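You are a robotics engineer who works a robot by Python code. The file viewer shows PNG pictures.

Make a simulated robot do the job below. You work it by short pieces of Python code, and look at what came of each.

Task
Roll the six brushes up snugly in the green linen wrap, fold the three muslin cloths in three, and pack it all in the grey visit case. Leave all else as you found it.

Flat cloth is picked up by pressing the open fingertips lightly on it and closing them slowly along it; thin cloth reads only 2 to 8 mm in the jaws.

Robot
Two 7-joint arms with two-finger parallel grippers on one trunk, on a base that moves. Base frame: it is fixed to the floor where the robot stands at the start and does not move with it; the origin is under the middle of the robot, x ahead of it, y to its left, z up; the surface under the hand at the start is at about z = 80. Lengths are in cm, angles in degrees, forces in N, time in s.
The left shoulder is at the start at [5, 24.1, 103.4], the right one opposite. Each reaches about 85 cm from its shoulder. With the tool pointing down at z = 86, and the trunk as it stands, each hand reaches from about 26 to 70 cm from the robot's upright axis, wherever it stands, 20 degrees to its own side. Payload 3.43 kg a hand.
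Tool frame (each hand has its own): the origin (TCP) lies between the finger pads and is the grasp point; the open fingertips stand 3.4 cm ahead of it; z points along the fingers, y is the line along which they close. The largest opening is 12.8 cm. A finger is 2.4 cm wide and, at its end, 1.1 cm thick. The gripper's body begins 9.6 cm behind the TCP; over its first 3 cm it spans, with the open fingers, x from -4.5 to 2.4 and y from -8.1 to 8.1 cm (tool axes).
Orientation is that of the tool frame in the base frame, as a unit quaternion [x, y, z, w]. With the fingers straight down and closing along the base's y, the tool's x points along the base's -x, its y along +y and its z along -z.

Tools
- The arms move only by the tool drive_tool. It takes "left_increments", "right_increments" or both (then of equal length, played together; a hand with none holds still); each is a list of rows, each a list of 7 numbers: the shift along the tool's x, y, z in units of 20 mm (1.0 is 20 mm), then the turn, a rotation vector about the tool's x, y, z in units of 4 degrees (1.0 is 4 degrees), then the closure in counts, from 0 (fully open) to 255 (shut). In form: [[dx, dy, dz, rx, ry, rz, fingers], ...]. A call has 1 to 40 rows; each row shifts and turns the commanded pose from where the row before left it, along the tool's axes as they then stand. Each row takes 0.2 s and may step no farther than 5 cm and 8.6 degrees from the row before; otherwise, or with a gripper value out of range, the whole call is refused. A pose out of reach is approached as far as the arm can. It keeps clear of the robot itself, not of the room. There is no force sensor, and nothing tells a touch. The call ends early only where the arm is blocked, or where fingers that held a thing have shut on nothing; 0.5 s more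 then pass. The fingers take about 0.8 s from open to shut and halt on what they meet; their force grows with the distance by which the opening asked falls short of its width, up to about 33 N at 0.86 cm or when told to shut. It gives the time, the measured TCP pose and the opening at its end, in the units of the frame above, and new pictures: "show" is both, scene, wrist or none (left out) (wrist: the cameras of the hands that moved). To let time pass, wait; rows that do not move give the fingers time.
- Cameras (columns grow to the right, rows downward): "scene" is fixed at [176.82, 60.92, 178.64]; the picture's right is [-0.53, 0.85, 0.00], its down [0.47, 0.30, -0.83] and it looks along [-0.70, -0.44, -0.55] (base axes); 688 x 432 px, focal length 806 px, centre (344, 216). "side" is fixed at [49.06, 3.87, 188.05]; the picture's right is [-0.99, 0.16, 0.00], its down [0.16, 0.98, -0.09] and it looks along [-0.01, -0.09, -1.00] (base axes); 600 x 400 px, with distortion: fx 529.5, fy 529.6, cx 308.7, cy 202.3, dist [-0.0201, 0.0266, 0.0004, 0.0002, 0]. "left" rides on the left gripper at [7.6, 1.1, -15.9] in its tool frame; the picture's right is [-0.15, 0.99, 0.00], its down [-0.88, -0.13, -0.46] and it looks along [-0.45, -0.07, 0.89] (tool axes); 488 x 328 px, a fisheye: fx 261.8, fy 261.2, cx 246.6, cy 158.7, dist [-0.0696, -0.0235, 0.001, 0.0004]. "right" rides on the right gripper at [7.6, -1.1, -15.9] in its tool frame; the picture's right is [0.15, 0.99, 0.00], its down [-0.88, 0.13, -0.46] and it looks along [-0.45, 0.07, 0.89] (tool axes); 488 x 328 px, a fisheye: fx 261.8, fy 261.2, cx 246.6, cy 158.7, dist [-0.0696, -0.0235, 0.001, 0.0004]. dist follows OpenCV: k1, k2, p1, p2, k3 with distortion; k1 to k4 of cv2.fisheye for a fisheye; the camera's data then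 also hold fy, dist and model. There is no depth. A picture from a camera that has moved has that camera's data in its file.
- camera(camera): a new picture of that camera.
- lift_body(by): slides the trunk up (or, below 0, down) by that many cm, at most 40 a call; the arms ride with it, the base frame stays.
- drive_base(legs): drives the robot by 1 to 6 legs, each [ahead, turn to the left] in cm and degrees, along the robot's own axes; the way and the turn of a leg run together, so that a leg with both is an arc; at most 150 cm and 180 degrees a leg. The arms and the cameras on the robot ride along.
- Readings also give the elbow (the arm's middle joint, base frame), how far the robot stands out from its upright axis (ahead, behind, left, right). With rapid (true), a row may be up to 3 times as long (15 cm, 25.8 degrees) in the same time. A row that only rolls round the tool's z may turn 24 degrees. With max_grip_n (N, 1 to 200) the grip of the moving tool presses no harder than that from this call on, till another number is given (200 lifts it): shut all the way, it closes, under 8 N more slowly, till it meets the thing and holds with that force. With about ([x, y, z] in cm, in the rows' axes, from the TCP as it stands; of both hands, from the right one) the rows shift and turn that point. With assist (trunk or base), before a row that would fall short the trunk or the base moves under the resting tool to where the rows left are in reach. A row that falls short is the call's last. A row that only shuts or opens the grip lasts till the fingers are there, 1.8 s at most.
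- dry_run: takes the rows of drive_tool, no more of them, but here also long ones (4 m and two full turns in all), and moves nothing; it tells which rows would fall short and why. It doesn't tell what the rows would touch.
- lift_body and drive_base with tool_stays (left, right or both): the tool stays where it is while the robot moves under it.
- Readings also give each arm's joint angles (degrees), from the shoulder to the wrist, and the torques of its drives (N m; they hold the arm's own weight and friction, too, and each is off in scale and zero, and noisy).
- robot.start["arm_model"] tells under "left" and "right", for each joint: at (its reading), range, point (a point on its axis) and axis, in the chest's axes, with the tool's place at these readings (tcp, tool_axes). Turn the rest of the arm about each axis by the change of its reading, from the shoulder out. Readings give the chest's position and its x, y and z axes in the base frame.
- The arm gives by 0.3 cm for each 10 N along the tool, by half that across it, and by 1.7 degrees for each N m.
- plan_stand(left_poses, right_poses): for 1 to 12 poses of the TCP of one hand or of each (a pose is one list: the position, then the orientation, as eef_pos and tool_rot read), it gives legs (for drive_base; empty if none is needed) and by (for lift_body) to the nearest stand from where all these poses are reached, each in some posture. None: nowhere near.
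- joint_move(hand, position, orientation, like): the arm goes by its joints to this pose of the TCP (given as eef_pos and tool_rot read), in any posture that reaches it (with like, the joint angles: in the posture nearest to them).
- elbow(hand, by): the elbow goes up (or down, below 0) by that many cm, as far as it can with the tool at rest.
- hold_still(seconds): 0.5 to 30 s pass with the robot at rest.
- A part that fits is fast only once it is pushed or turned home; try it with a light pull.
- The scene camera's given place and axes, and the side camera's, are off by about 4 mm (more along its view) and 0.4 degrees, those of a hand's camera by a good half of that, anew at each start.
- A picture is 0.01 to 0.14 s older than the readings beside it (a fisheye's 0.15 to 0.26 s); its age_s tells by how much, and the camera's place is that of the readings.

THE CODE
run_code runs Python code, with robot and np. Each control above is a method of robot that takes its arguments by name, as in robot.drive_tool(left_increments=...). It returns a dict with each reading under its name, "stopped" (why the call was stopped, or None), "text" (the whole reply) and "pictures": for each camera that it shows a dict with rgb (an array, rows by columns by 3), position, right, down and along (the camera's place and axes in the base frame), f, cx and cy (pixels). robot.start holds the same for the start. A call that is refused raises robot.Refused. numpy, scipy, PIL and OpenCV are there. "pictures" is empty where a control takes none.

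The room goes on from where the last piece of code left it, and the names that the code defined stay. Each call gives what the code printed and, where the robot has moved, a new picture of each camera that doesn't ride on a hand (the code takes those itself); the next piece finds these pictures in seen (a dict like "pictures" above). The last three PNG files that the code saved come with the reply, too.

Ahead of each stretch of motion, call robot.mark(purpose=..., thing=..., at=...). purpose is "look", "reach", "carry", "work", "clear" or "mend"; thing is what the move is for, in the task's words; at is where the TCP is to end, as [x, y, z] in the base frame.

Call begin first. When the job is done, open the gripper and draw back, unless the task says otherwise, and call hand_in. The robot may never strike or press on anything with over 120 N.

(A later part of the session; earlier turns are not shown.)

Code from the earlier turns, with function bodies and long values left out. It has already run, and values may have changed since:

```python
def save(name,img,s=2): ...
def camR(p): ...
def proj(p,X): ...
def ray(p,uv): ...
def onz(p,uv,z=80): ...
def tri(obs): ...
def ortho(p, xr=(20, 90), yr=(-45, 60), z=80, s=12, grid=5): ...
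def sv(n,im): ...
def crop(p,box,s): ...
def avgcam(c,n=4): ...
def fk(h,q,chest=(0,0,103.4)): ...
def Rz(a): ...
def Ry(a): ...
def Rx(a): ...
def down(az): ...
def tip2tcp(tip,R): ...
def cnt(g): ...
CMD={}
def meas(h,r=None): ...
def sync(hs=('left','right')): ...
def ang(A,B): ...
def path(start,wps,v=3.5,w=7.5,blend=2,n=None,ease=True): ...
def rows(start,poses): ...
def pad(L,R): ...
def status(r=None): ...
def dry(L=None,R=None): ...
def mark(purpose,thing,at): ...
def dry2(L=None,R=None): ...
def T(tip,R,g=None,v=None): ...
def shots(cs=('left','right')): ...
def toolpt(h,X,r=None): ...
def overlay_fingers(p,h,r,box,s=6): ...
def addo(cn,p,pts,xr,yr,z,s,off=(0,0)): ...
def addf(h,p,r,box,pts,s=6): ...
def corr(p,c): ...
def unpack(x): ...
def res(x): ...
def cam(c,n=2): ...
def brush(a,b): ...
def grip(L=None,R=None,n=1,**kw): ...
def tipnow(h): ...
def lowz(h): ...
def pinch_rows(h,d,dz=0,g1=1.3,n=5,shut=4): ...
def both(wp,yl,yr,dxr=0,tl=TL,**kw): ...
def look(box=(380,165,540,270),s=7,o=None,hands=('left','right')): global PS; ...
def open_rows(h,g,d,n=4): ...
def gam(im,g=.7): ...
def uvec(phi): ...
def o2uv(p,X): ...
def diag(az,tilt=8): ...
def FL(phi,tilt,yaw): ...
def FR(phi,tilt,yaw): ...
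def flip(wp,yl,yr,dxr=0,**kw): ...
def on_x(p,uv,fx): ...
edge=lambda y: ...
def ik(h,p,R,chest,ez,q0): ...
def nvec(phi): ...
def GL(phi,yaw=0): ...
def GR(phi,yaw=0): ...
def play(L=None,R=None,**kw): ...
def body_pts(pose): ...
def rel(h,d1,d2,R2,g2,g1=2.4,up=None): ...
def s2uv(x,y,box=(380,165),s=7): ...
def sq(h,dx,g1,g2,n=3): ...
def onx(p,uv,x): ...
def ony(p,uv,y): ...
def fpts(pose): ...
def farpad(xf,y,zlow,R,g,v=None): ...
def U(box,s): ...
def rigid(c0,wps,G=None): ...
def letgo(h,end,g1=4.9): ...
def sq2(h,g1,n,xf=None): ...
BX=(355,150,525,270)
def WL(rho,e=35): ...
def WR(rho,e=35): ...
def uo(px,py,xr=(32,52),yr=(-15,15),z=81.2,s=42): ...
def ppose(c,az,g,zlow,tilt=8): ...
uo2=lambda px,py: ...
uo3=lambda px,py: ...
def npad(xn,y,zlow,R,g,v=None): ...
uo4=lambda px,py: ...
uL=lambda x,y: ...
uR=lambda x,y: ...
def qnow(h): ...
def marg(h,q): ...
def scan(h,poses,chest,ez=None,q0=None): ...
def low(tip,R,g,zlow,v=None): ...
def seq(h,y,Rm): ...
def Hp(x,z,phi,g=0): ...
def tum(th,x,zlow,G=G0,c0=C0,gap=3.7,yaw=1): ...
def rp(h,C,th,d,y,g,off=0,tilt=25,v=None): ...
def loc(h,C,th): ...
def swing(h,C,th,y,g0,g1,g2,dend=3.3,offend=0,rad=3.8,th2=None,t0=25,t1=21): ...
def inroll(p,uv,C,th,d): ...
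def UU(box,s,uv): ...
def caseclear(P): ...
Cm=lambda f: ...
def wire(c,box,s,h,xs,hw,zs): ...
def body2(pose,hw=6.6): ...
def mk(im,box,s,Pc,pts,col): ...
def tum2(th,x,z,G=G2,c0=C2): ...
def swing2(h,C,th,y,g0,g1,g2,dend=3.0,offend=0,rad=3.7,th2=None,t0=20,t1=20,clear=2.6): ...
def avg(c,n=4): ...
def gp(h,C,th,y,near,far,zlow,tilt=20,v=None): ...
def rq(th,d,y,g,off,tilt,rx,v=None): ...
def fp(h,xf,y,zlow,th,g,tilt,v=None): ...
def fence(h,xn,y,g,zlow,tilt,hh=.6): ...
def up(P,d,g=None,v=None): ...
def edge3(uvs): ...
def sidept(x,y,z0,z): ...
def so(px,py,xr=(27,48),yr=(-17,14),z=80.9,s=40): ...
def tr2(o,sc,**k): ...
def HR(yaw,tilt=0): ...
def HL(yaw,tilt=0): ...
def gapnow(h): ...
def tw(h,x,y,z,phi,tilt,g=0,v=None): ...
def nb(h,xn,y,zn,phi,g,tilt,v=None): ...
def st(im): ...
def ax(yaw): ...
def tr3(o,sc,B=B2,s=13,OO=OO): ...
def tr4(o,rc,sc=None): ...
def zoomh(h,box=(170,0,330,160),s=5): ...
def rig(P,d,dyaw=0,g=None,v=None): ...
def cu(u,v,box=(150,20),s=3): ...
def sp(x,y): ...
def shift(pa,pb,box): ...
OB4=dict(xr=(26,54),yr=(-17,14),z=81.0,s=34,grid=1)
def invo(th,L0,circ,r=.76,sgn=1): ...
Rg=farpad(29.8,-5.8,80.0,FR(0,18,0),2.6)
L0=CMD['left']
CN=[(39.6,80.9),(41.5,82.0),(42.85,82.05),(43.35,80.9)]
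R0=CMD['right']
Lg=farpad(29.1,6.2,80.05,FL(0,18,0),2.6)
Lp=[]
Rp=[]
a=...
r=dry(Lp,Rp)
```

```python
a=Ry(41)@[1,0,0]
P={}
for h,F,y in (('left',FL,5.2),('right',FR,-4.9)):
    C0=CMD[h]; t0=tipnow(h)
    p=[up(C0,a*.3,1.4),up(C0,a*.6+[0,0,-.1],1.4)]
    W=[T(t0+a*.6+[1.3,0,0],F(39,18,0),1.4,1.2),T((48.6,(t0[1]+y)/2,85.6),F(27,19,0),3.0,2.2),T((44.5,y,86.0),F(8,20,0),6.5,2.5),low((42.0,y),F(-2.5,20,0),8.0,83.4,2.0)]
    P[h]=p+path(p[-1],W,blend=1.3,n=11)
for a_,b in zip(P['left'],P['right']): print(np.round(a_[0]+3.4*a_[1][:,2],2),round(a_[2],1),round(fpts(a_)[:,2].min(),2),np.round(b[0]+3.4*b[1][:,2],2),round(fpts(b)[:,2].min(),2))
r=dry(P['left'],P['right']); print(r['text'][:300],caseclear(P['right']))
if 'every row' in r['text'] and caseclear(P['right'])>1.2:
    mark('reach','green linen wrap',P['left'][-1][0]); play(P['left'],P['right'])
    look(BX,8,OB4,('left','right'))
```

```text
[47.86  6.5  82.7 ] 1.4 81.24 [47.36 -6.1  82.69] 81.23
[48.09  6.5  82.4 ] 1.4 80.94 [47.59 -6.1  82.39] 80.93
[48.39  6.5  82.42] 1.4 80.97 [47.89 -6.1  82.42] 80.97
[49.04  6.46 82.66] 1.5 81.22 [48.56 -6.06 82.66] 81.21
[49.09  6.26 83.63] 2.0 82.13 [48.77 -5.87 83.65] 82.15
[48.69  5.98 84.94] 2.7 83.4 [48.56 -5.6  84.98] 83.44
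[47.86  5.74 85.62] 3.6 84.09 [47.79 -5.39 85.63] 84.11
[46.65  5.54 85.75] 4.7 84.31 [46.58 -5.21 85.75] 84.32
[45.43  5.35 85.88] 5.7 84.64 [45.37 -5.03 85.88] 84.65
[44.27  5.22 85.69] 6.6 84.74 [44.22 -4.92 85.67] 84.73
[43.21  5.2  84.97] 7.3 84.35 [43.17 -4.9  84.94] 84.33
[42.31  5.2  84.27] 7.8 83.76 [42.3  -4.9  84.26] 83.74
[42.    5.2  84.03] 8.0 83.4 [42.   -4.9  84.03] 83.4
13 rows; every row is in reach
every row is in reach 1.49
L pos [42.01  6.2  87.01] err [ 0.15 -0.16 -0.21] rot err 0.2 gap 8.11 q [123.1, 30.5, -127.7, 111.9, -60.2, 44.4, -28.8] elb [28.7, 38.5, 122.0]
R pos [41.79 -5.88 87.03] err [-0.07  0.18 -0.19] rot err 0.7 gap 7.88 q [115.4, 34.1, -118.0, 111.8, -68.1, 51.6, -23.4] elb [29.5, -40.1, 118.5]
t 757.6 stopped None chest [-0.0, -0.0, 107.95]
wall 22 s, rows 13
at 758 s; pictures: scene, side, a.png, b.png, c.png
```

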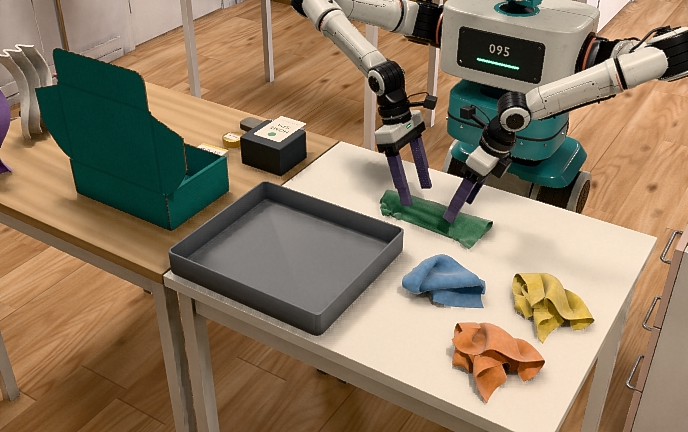

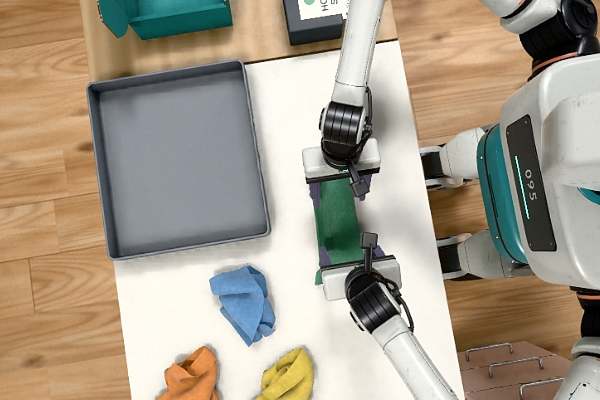

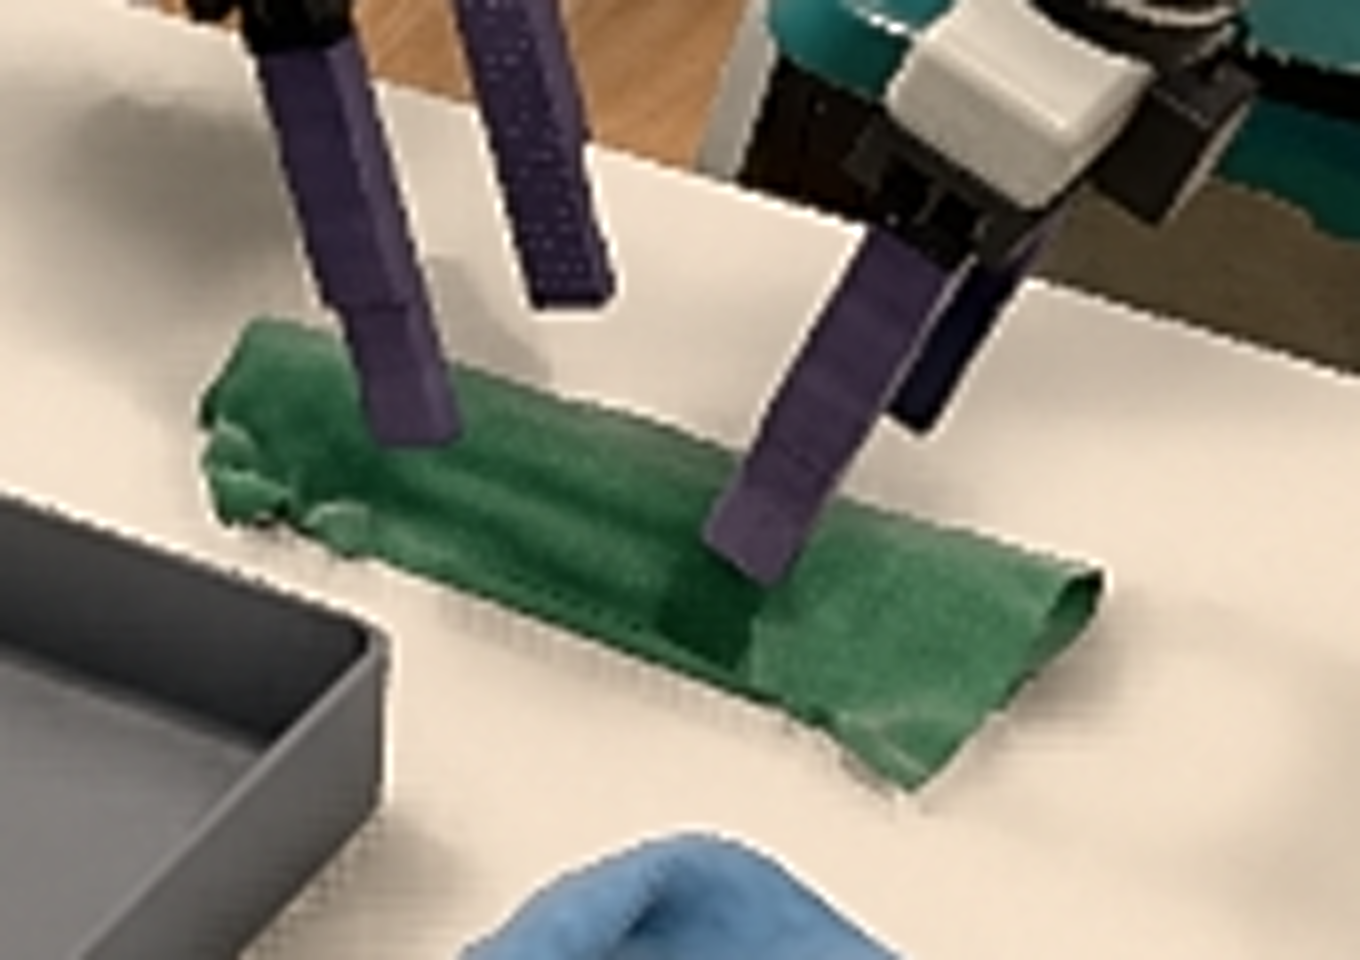

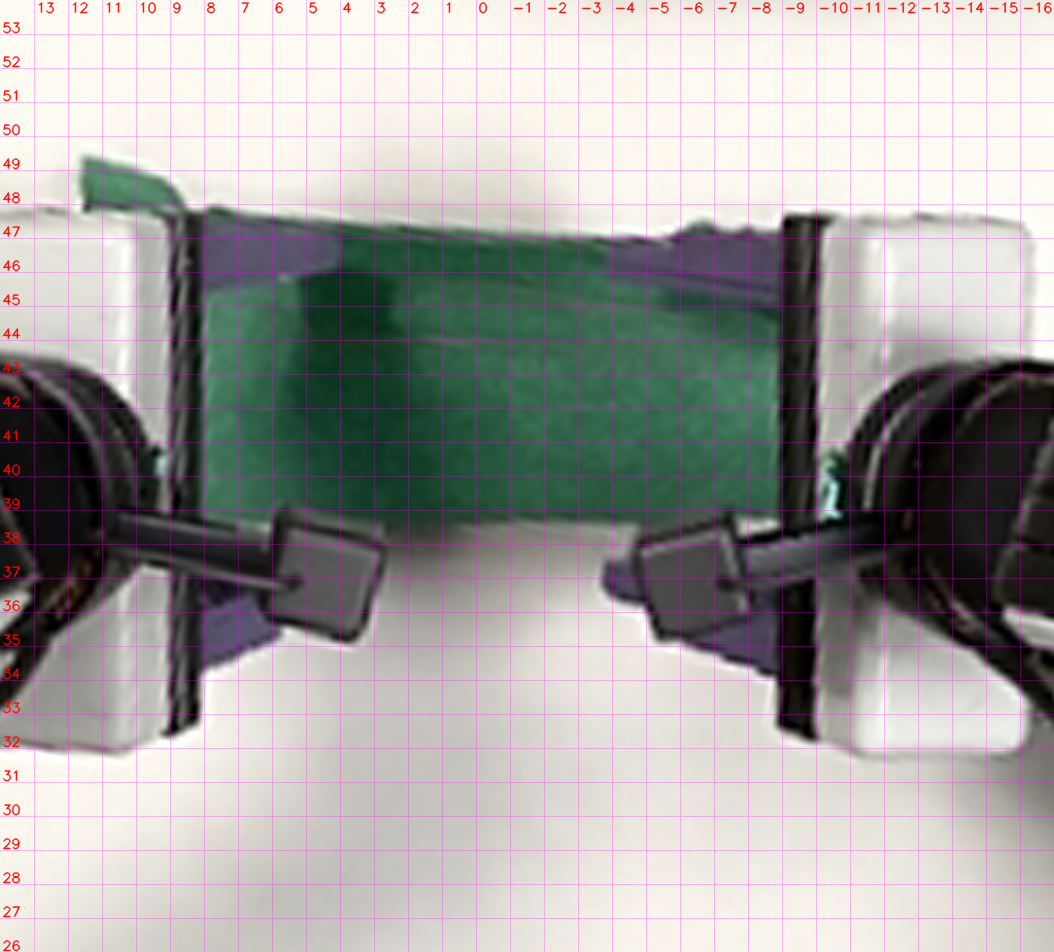

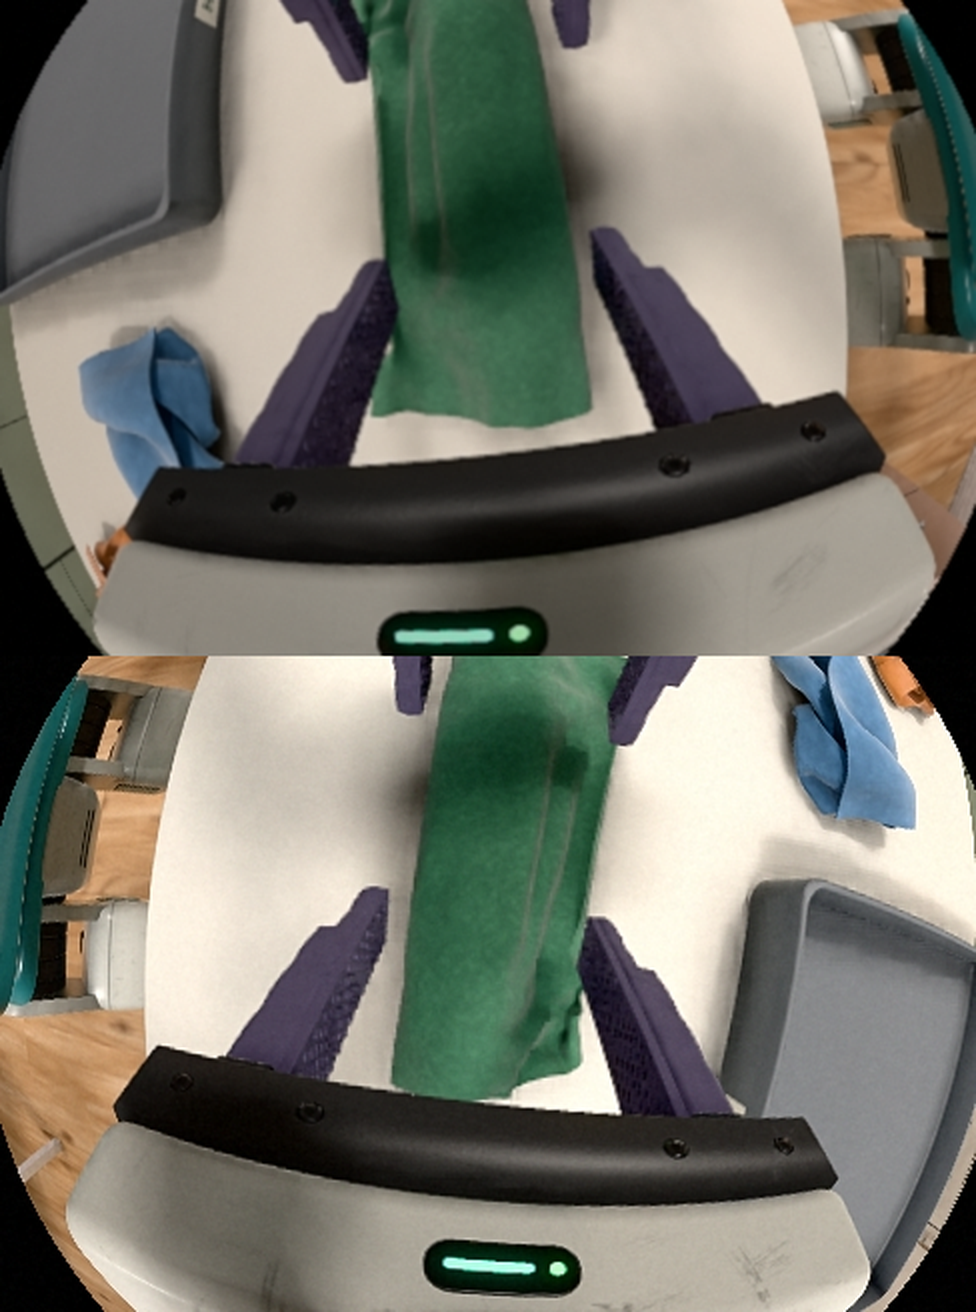

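```python
P={}
for h,F,y,dx in (('left',FL,5.2,-.13),('right',FR,-4.9,.07)):
    Rm=F(-2.5,20,0)
    P[h]=[low((41.85+dx,y),Rm,7.6,82.6),low((41.75+dx,y),Rm,7.3,81.7),low((41.7+dx,y),Rm,7.2,80.9),low((41.65+dx,y),Rm,6.9,80.5),low((41.6+dx,y),Rm,6.4,80.42),low((41.55+dx,y),Rm,5.9,80.42),low((41.55+dx,y),Rm,5.4,80.42),low((41.55+dx,y),Rm,5.0,80.42)]
r=dry(P['left'],P['right']); print(r['text'][:100])
mark('reach','green linen wrap',P['left'][-1][0]); play(P['left'],P['right'],max_grip_n=6)
look(BX,8,OB4,('left','right'))
```

```text
8 rows; every row is in reach
every row is in reach
STOPPED time_s: 761.4
left_eef_pos: [41.4, 6.21, 83.96]
left_tool_rot: [-0.696, 0.697, -0.137, -0.106]
left_finger_gap: 5.02
left_joint angles: [120.3, 29.8, -129.6, 113.5, -65.7, 40.6, -24.8]
left_joint torques: [12.71, -0.21, 5.54, -1.77, 0.15, -0.25, -0.12]
left_elbow: [29.5, 38.2, 120.7]
right_eef_pos: [41.39, -5.93, 84.0]
right_tool_rot: [0.694, 0.698, 0.134, -0.113]
right_finger_gap: 4.09
right_joint angles: [112.6, 33.8, -120.1, 112.7, -72.1, 48.2, -22.0]
right_joint torques: [12.34, 0.35, 6.81, -2.3, 0.02, -0.38, -0.04]
right_elbow: [30.1, -39.9, 117.2]
left joints allow a turn about the tool's z of: [150.0, -210.0]
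right joints allow a turn about the tool's z of: [220.0, -150.0]
trunk travel left (down, up): [-25.0, 15.1]
robot x, y, heading: [-0.2, -0.03, 0.1]
stands out: [48.0, 28.0, 45.0, 47.0]
chest position: [-0.0, 0.0, 107.84]
chest axes: [[1.0, 0.0, 0.0], [0.0, 1.0, 0.0], [0.0, 0.0, 1.0]]
stopped in row 8 (left hand): the held thing left the tool; the commanded pose is now the measured one
L pos [41.4   6.21 83.96] err [ 0.12 -0.15 -0.22] rot err 0.4 gap 5.02 q [120.3, 29.8, -129.6, 113.5, -65.7, 40.6, -24.8] elb [29.5, 38.2, 120.7]
R pos [41.39 -5.93 84.  ] err [-0.09  0.13 -0.18] rot err 0.8 gap 4.09 q [112.6, 33.8, -120.1, 112.7, -72.1, 48.2, -22.0] elb [30.1, -39.9, 117.2]
t 761.4 stopped stopped in row 8 (left hand): the held thing left the tool; the commanded pose is now the measured one chest [-0.0, 0.0, 107.84]
wall 44 s, rows 8
at 762 s; pictures: scene, side, a.png, b.png, c.png
```

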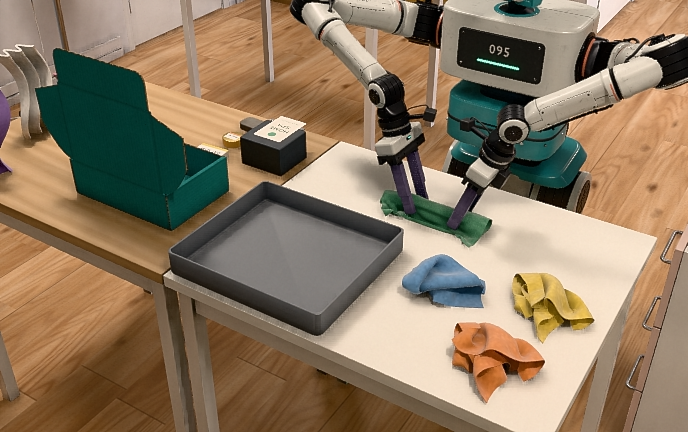

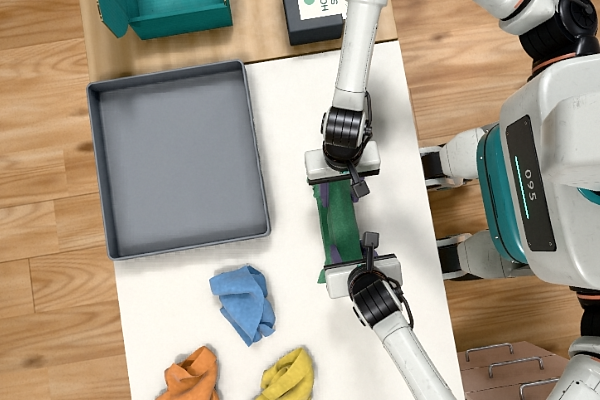

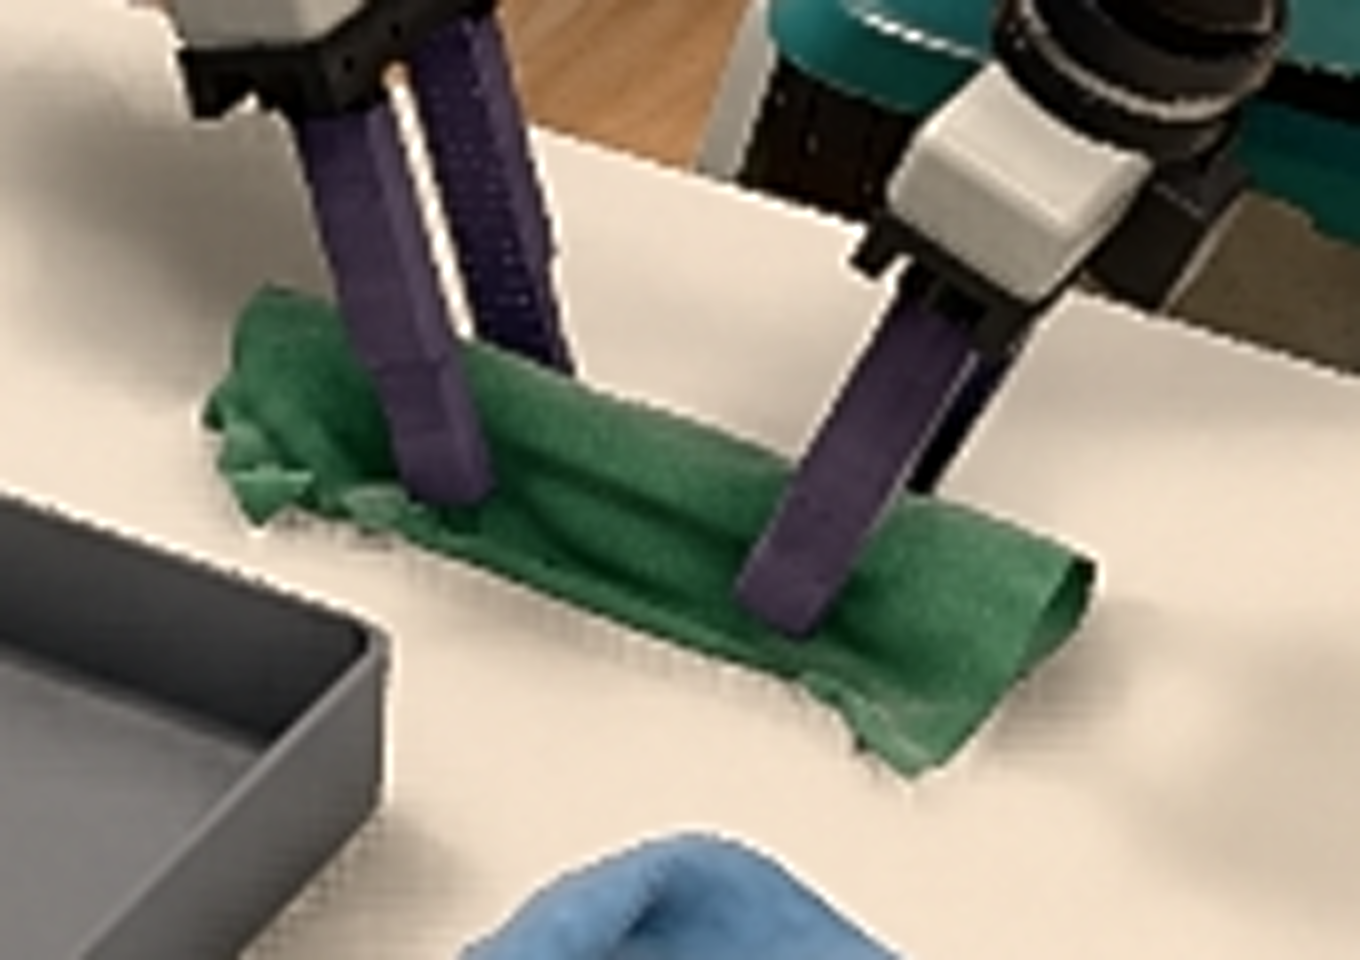

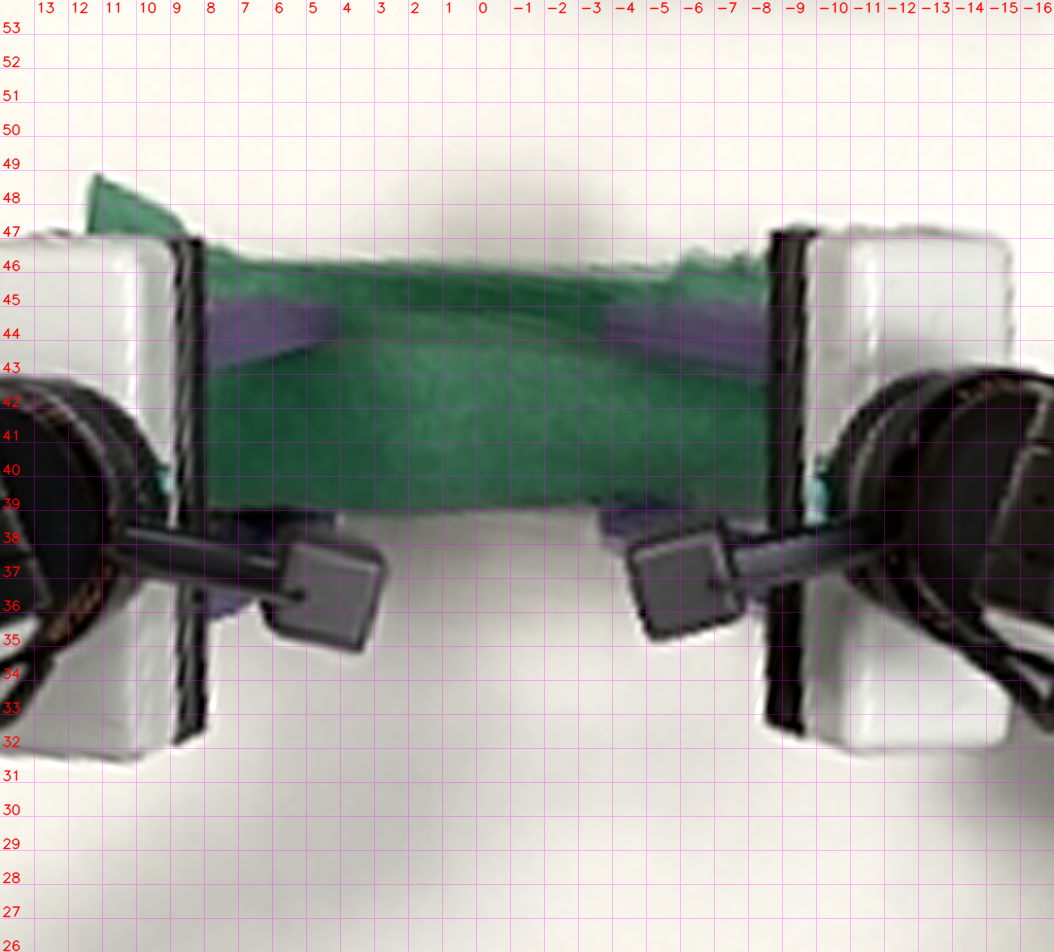

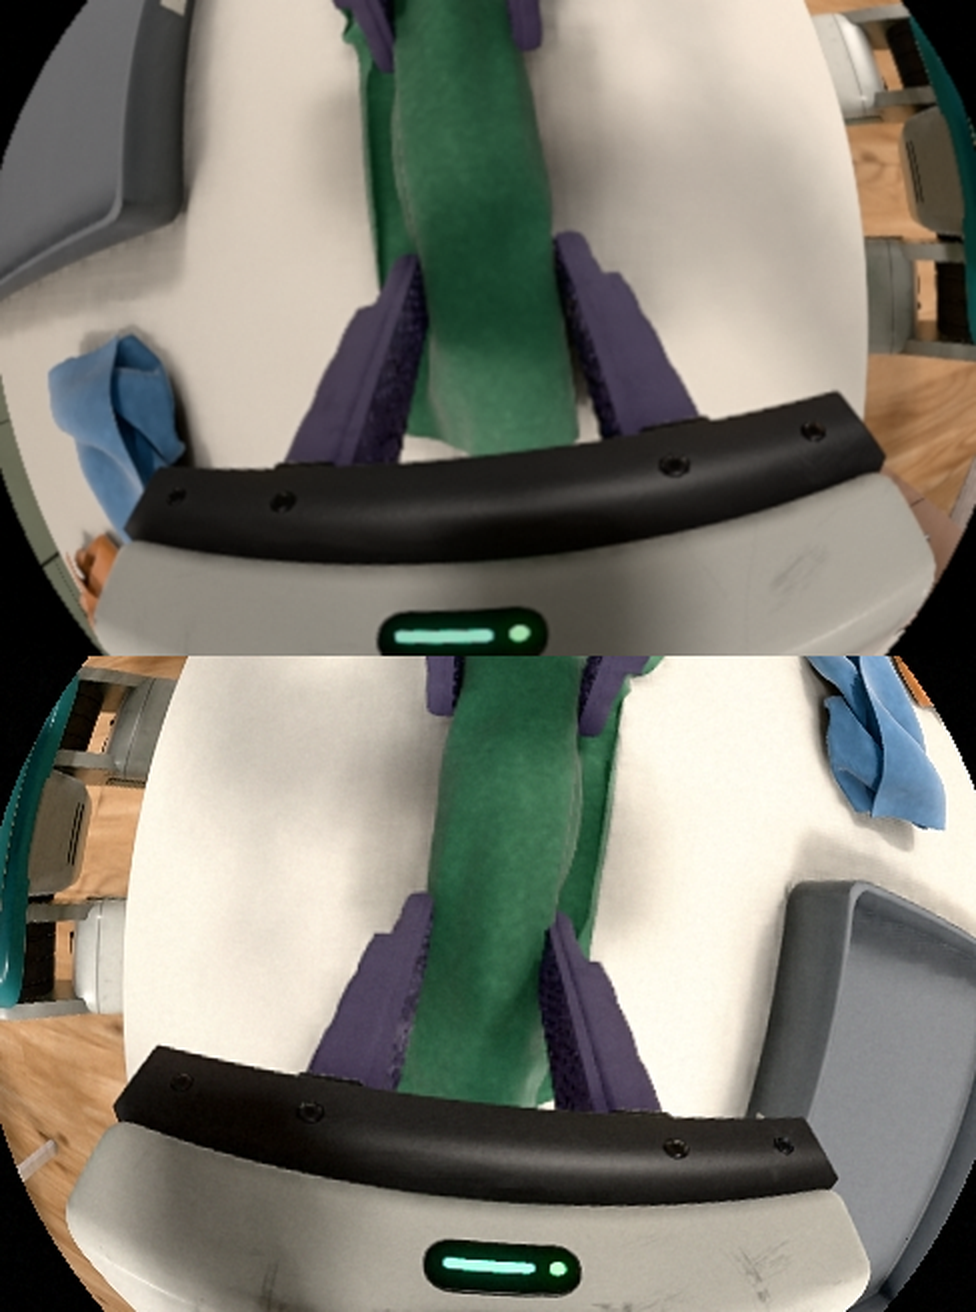

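```python
print([(h,np.round(tipnow(h),2),CMD[h][2]) for h in('left','right')])
P={}
for h,F,y,dx in (('left',FL,5.2,-.13),('right',FR,-4.9,.07)):
    p=low((41.55+dx,y),F(-2.5,20,0),4.2,80.42)
    P[h]=[(p[0],p[1],0)]*2
play(P['left'],P['right'],max_grip_n=6)
look(BX,8,OB4,('left','right'))
```

```text
[('left', array([41.55,  5.06, 80.76]), 5.0), ('right', array([41.49, -4.76, 80.81]), 5.0)]
L pos [41.36  6.36 84.26] err [ 0.08 -0.    0.1 ] rot err 0.1 gap 3.97 q [120.5, 30.3, -129.3, 113.6, -65.4, 41.1, -25.5] elb [29.4, 38.4, 120.7]
R pos [41.43 -6.08 84.2 ] err [-0.05 -0.02  0.04] rot err 0.1 gap 4.01 q [113.1, 34.1, -120.3, 113.3, -72.9, 48.0, -21.6] elb [29.9, -40.1, 117.3]
t 763.3 stopped None chest [-0.01, 0.0, 107.84]
wall 18 s, rows 2
at 764 s; pictures: scene, side, a.png, b.png, c.png
```

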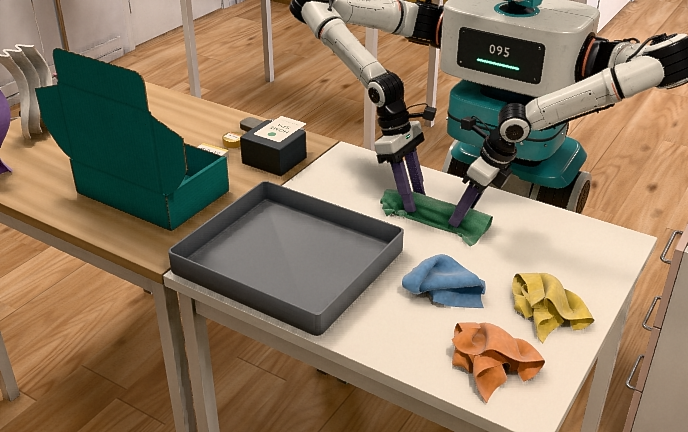

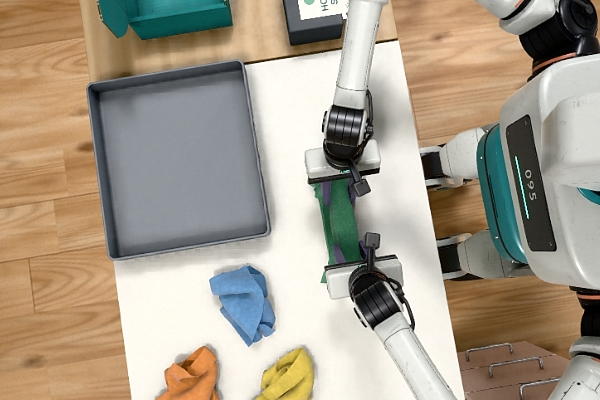

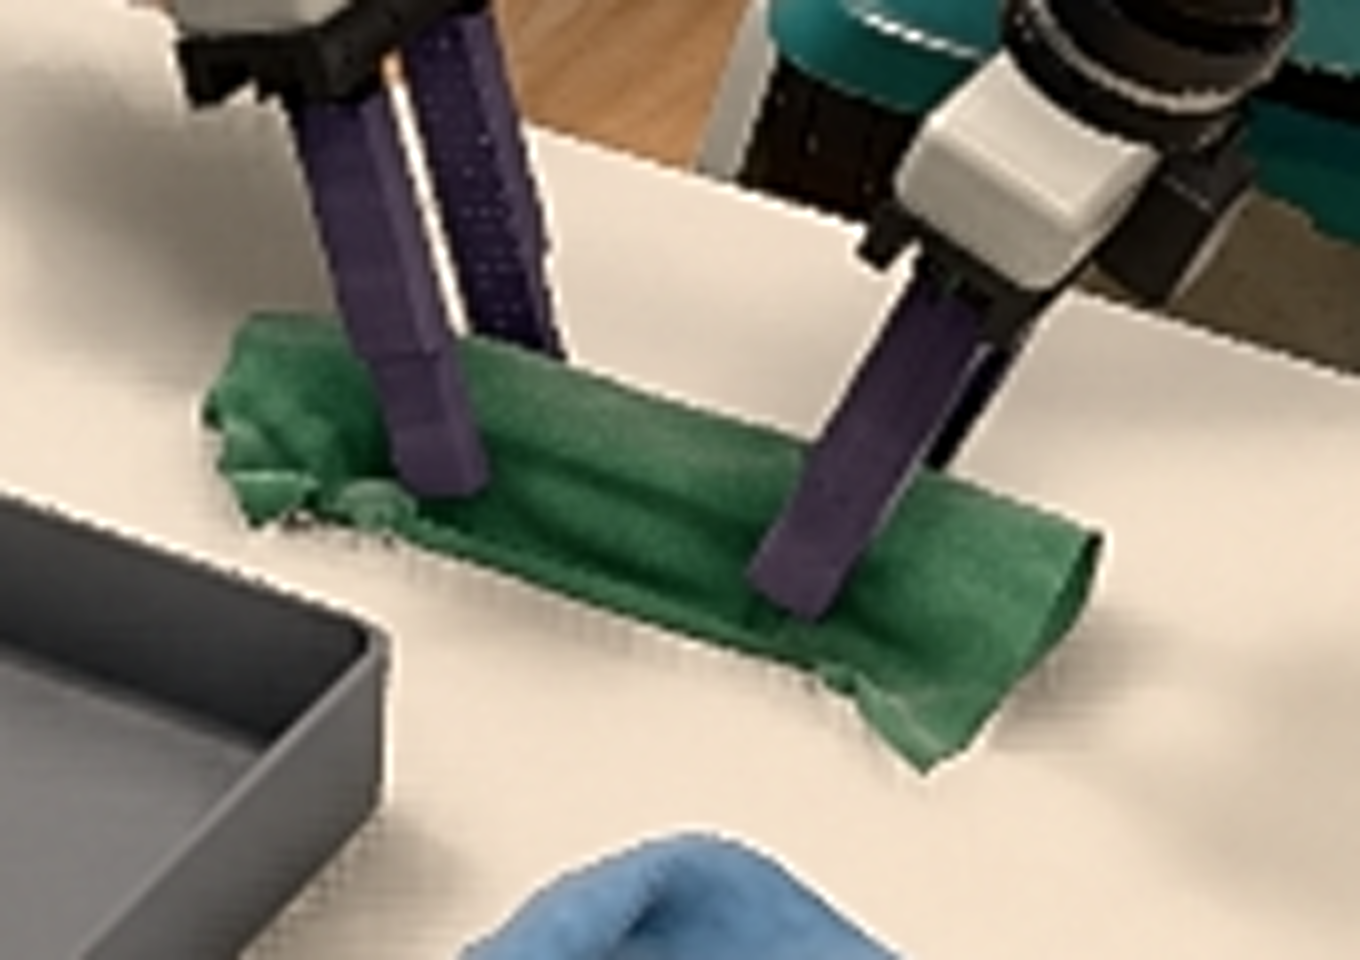

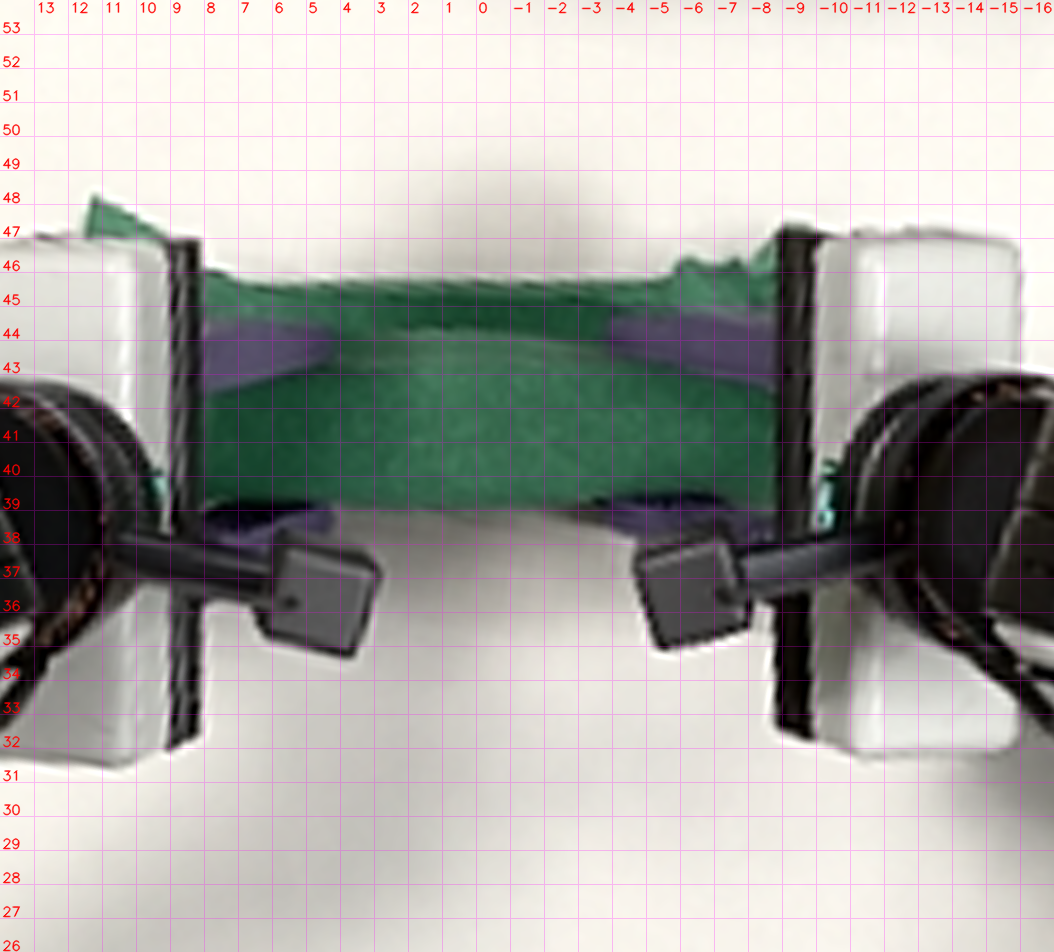

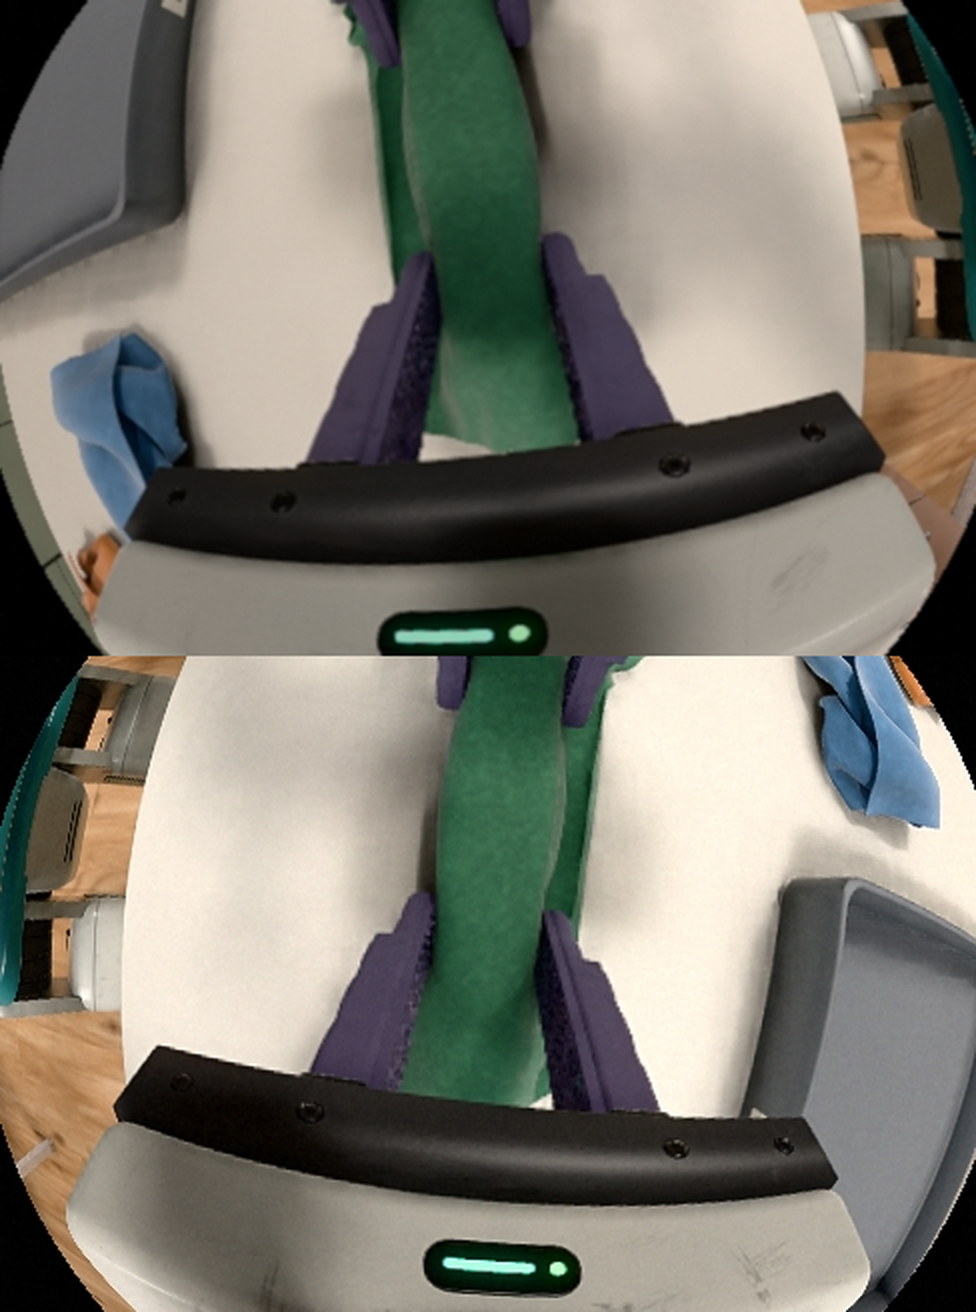

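```python
def rollp(x,yc,z,phi,g=0,tilt=20,dy=5.05):
    return tw('left',x-.1,yc+dy,z,phi,tilt,g),tw('right',x+.05,yc-dy,z,phi,tilt,g)
print(tipnow('left'),tipnow('right'))
z0=tipnow('left')[2]
W=[rollp(41.52,.15,z0+dz,phi) for dz,phi in ((.3,-2.5),(.8,-1),(1.4,3),(2.0,8),(2.6,14),(3.1,20),(3.3,24))]
Lp=[w[0] for w in W];Rp=[w[1] for w in W]
r=dry(Lp,Rp); print(r['text'][:100])
mark('work','green linen wrap',Lp[-1][0]); play(Lp,Rp)
look(BX,8,OB4,('left','right'))
```

```text
[41.42        5.2        80.96961558] [41.62       -4.9        80.96961558]
7 rows; every row is in reach
every row is in reach
STOPPED time_s: 767.7
left_eef_pos: [42.56, 6.34, 87.15]
left_tool_rot: [0.708, -0.659, -0.015, 0.253]
left_finger_gap: 1.99
left_joint angles: [109.1, 26.4, -118.4, 87.2, -40.1, 71.0, -42.5]
left_joint torques: [13.65, 0.74, 6.18, -1.0, 0.61, 0.04, 0.0]
left_elbow: [32.3, 36.3, 116.3]
right_eef_pos: [42.76, -6.08, 87.13]
right_tool_rot: [0.707, 0.661, -0.013, -0.252]
right_finger_gap: 2.16
right_joint angles: [104.2, 27.9, -111.1, 86.7, -46.1, 74.1, -39.0]
right_joint torques: [14.21, -0.2, 6.86, -2.2, 0.55, 0.11, -0.02]
right_elbow: [32.6, -37.0, 114.1]
left joints allow a turn about the tool's z of: [140.0, -230.0]
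right joints allow a turn about the tool's z of: [230.0, -140.0]
trunk travel left (down, up): [-25.0, 15.1]
robot x, y, heading: [-0.2, -0.03, 0.1]
stands out: [57.0, 28.0, 44.0, 44.0]
chest position: [-0.0, -0.01, 107.84]
chest axes: [[1.0, 0.0, 0.0], [0.0, 1.0, 0.0002], [0.0, -0.0002, 1.0]]
stopped in row 7 (left hand): the held thing left the tool; the commanded pose is now the measured one
L pos [42.56  6.34 87.15] err [-0.16 -0.02 -0.04] rot err 1.8 gap 1.99 q [109.1, 26.4, -118.4, 87.2, -40.1, 71.0, -42.5] elb [32.3, 36.3, 116.3]
R pos [42.76 -6.08 87.13] err [-0.11 -0.02 -0.06] rot err 2.1 gap 2.16 q [104.2, 27.9, -111.1, 86.7, -46.1, 74.1, -39.0] elb [32.6, -37.0, 114.1]
t 767.7 stopped stopped in row 7 (left hand): the held thing left the tool; the commanded pose is now the measured one chest [-0.0, -0.01, 107.84]
wall 24 s, rows 7
at 769 s; pictures: scene, side, a.png, b.png, c.png
```

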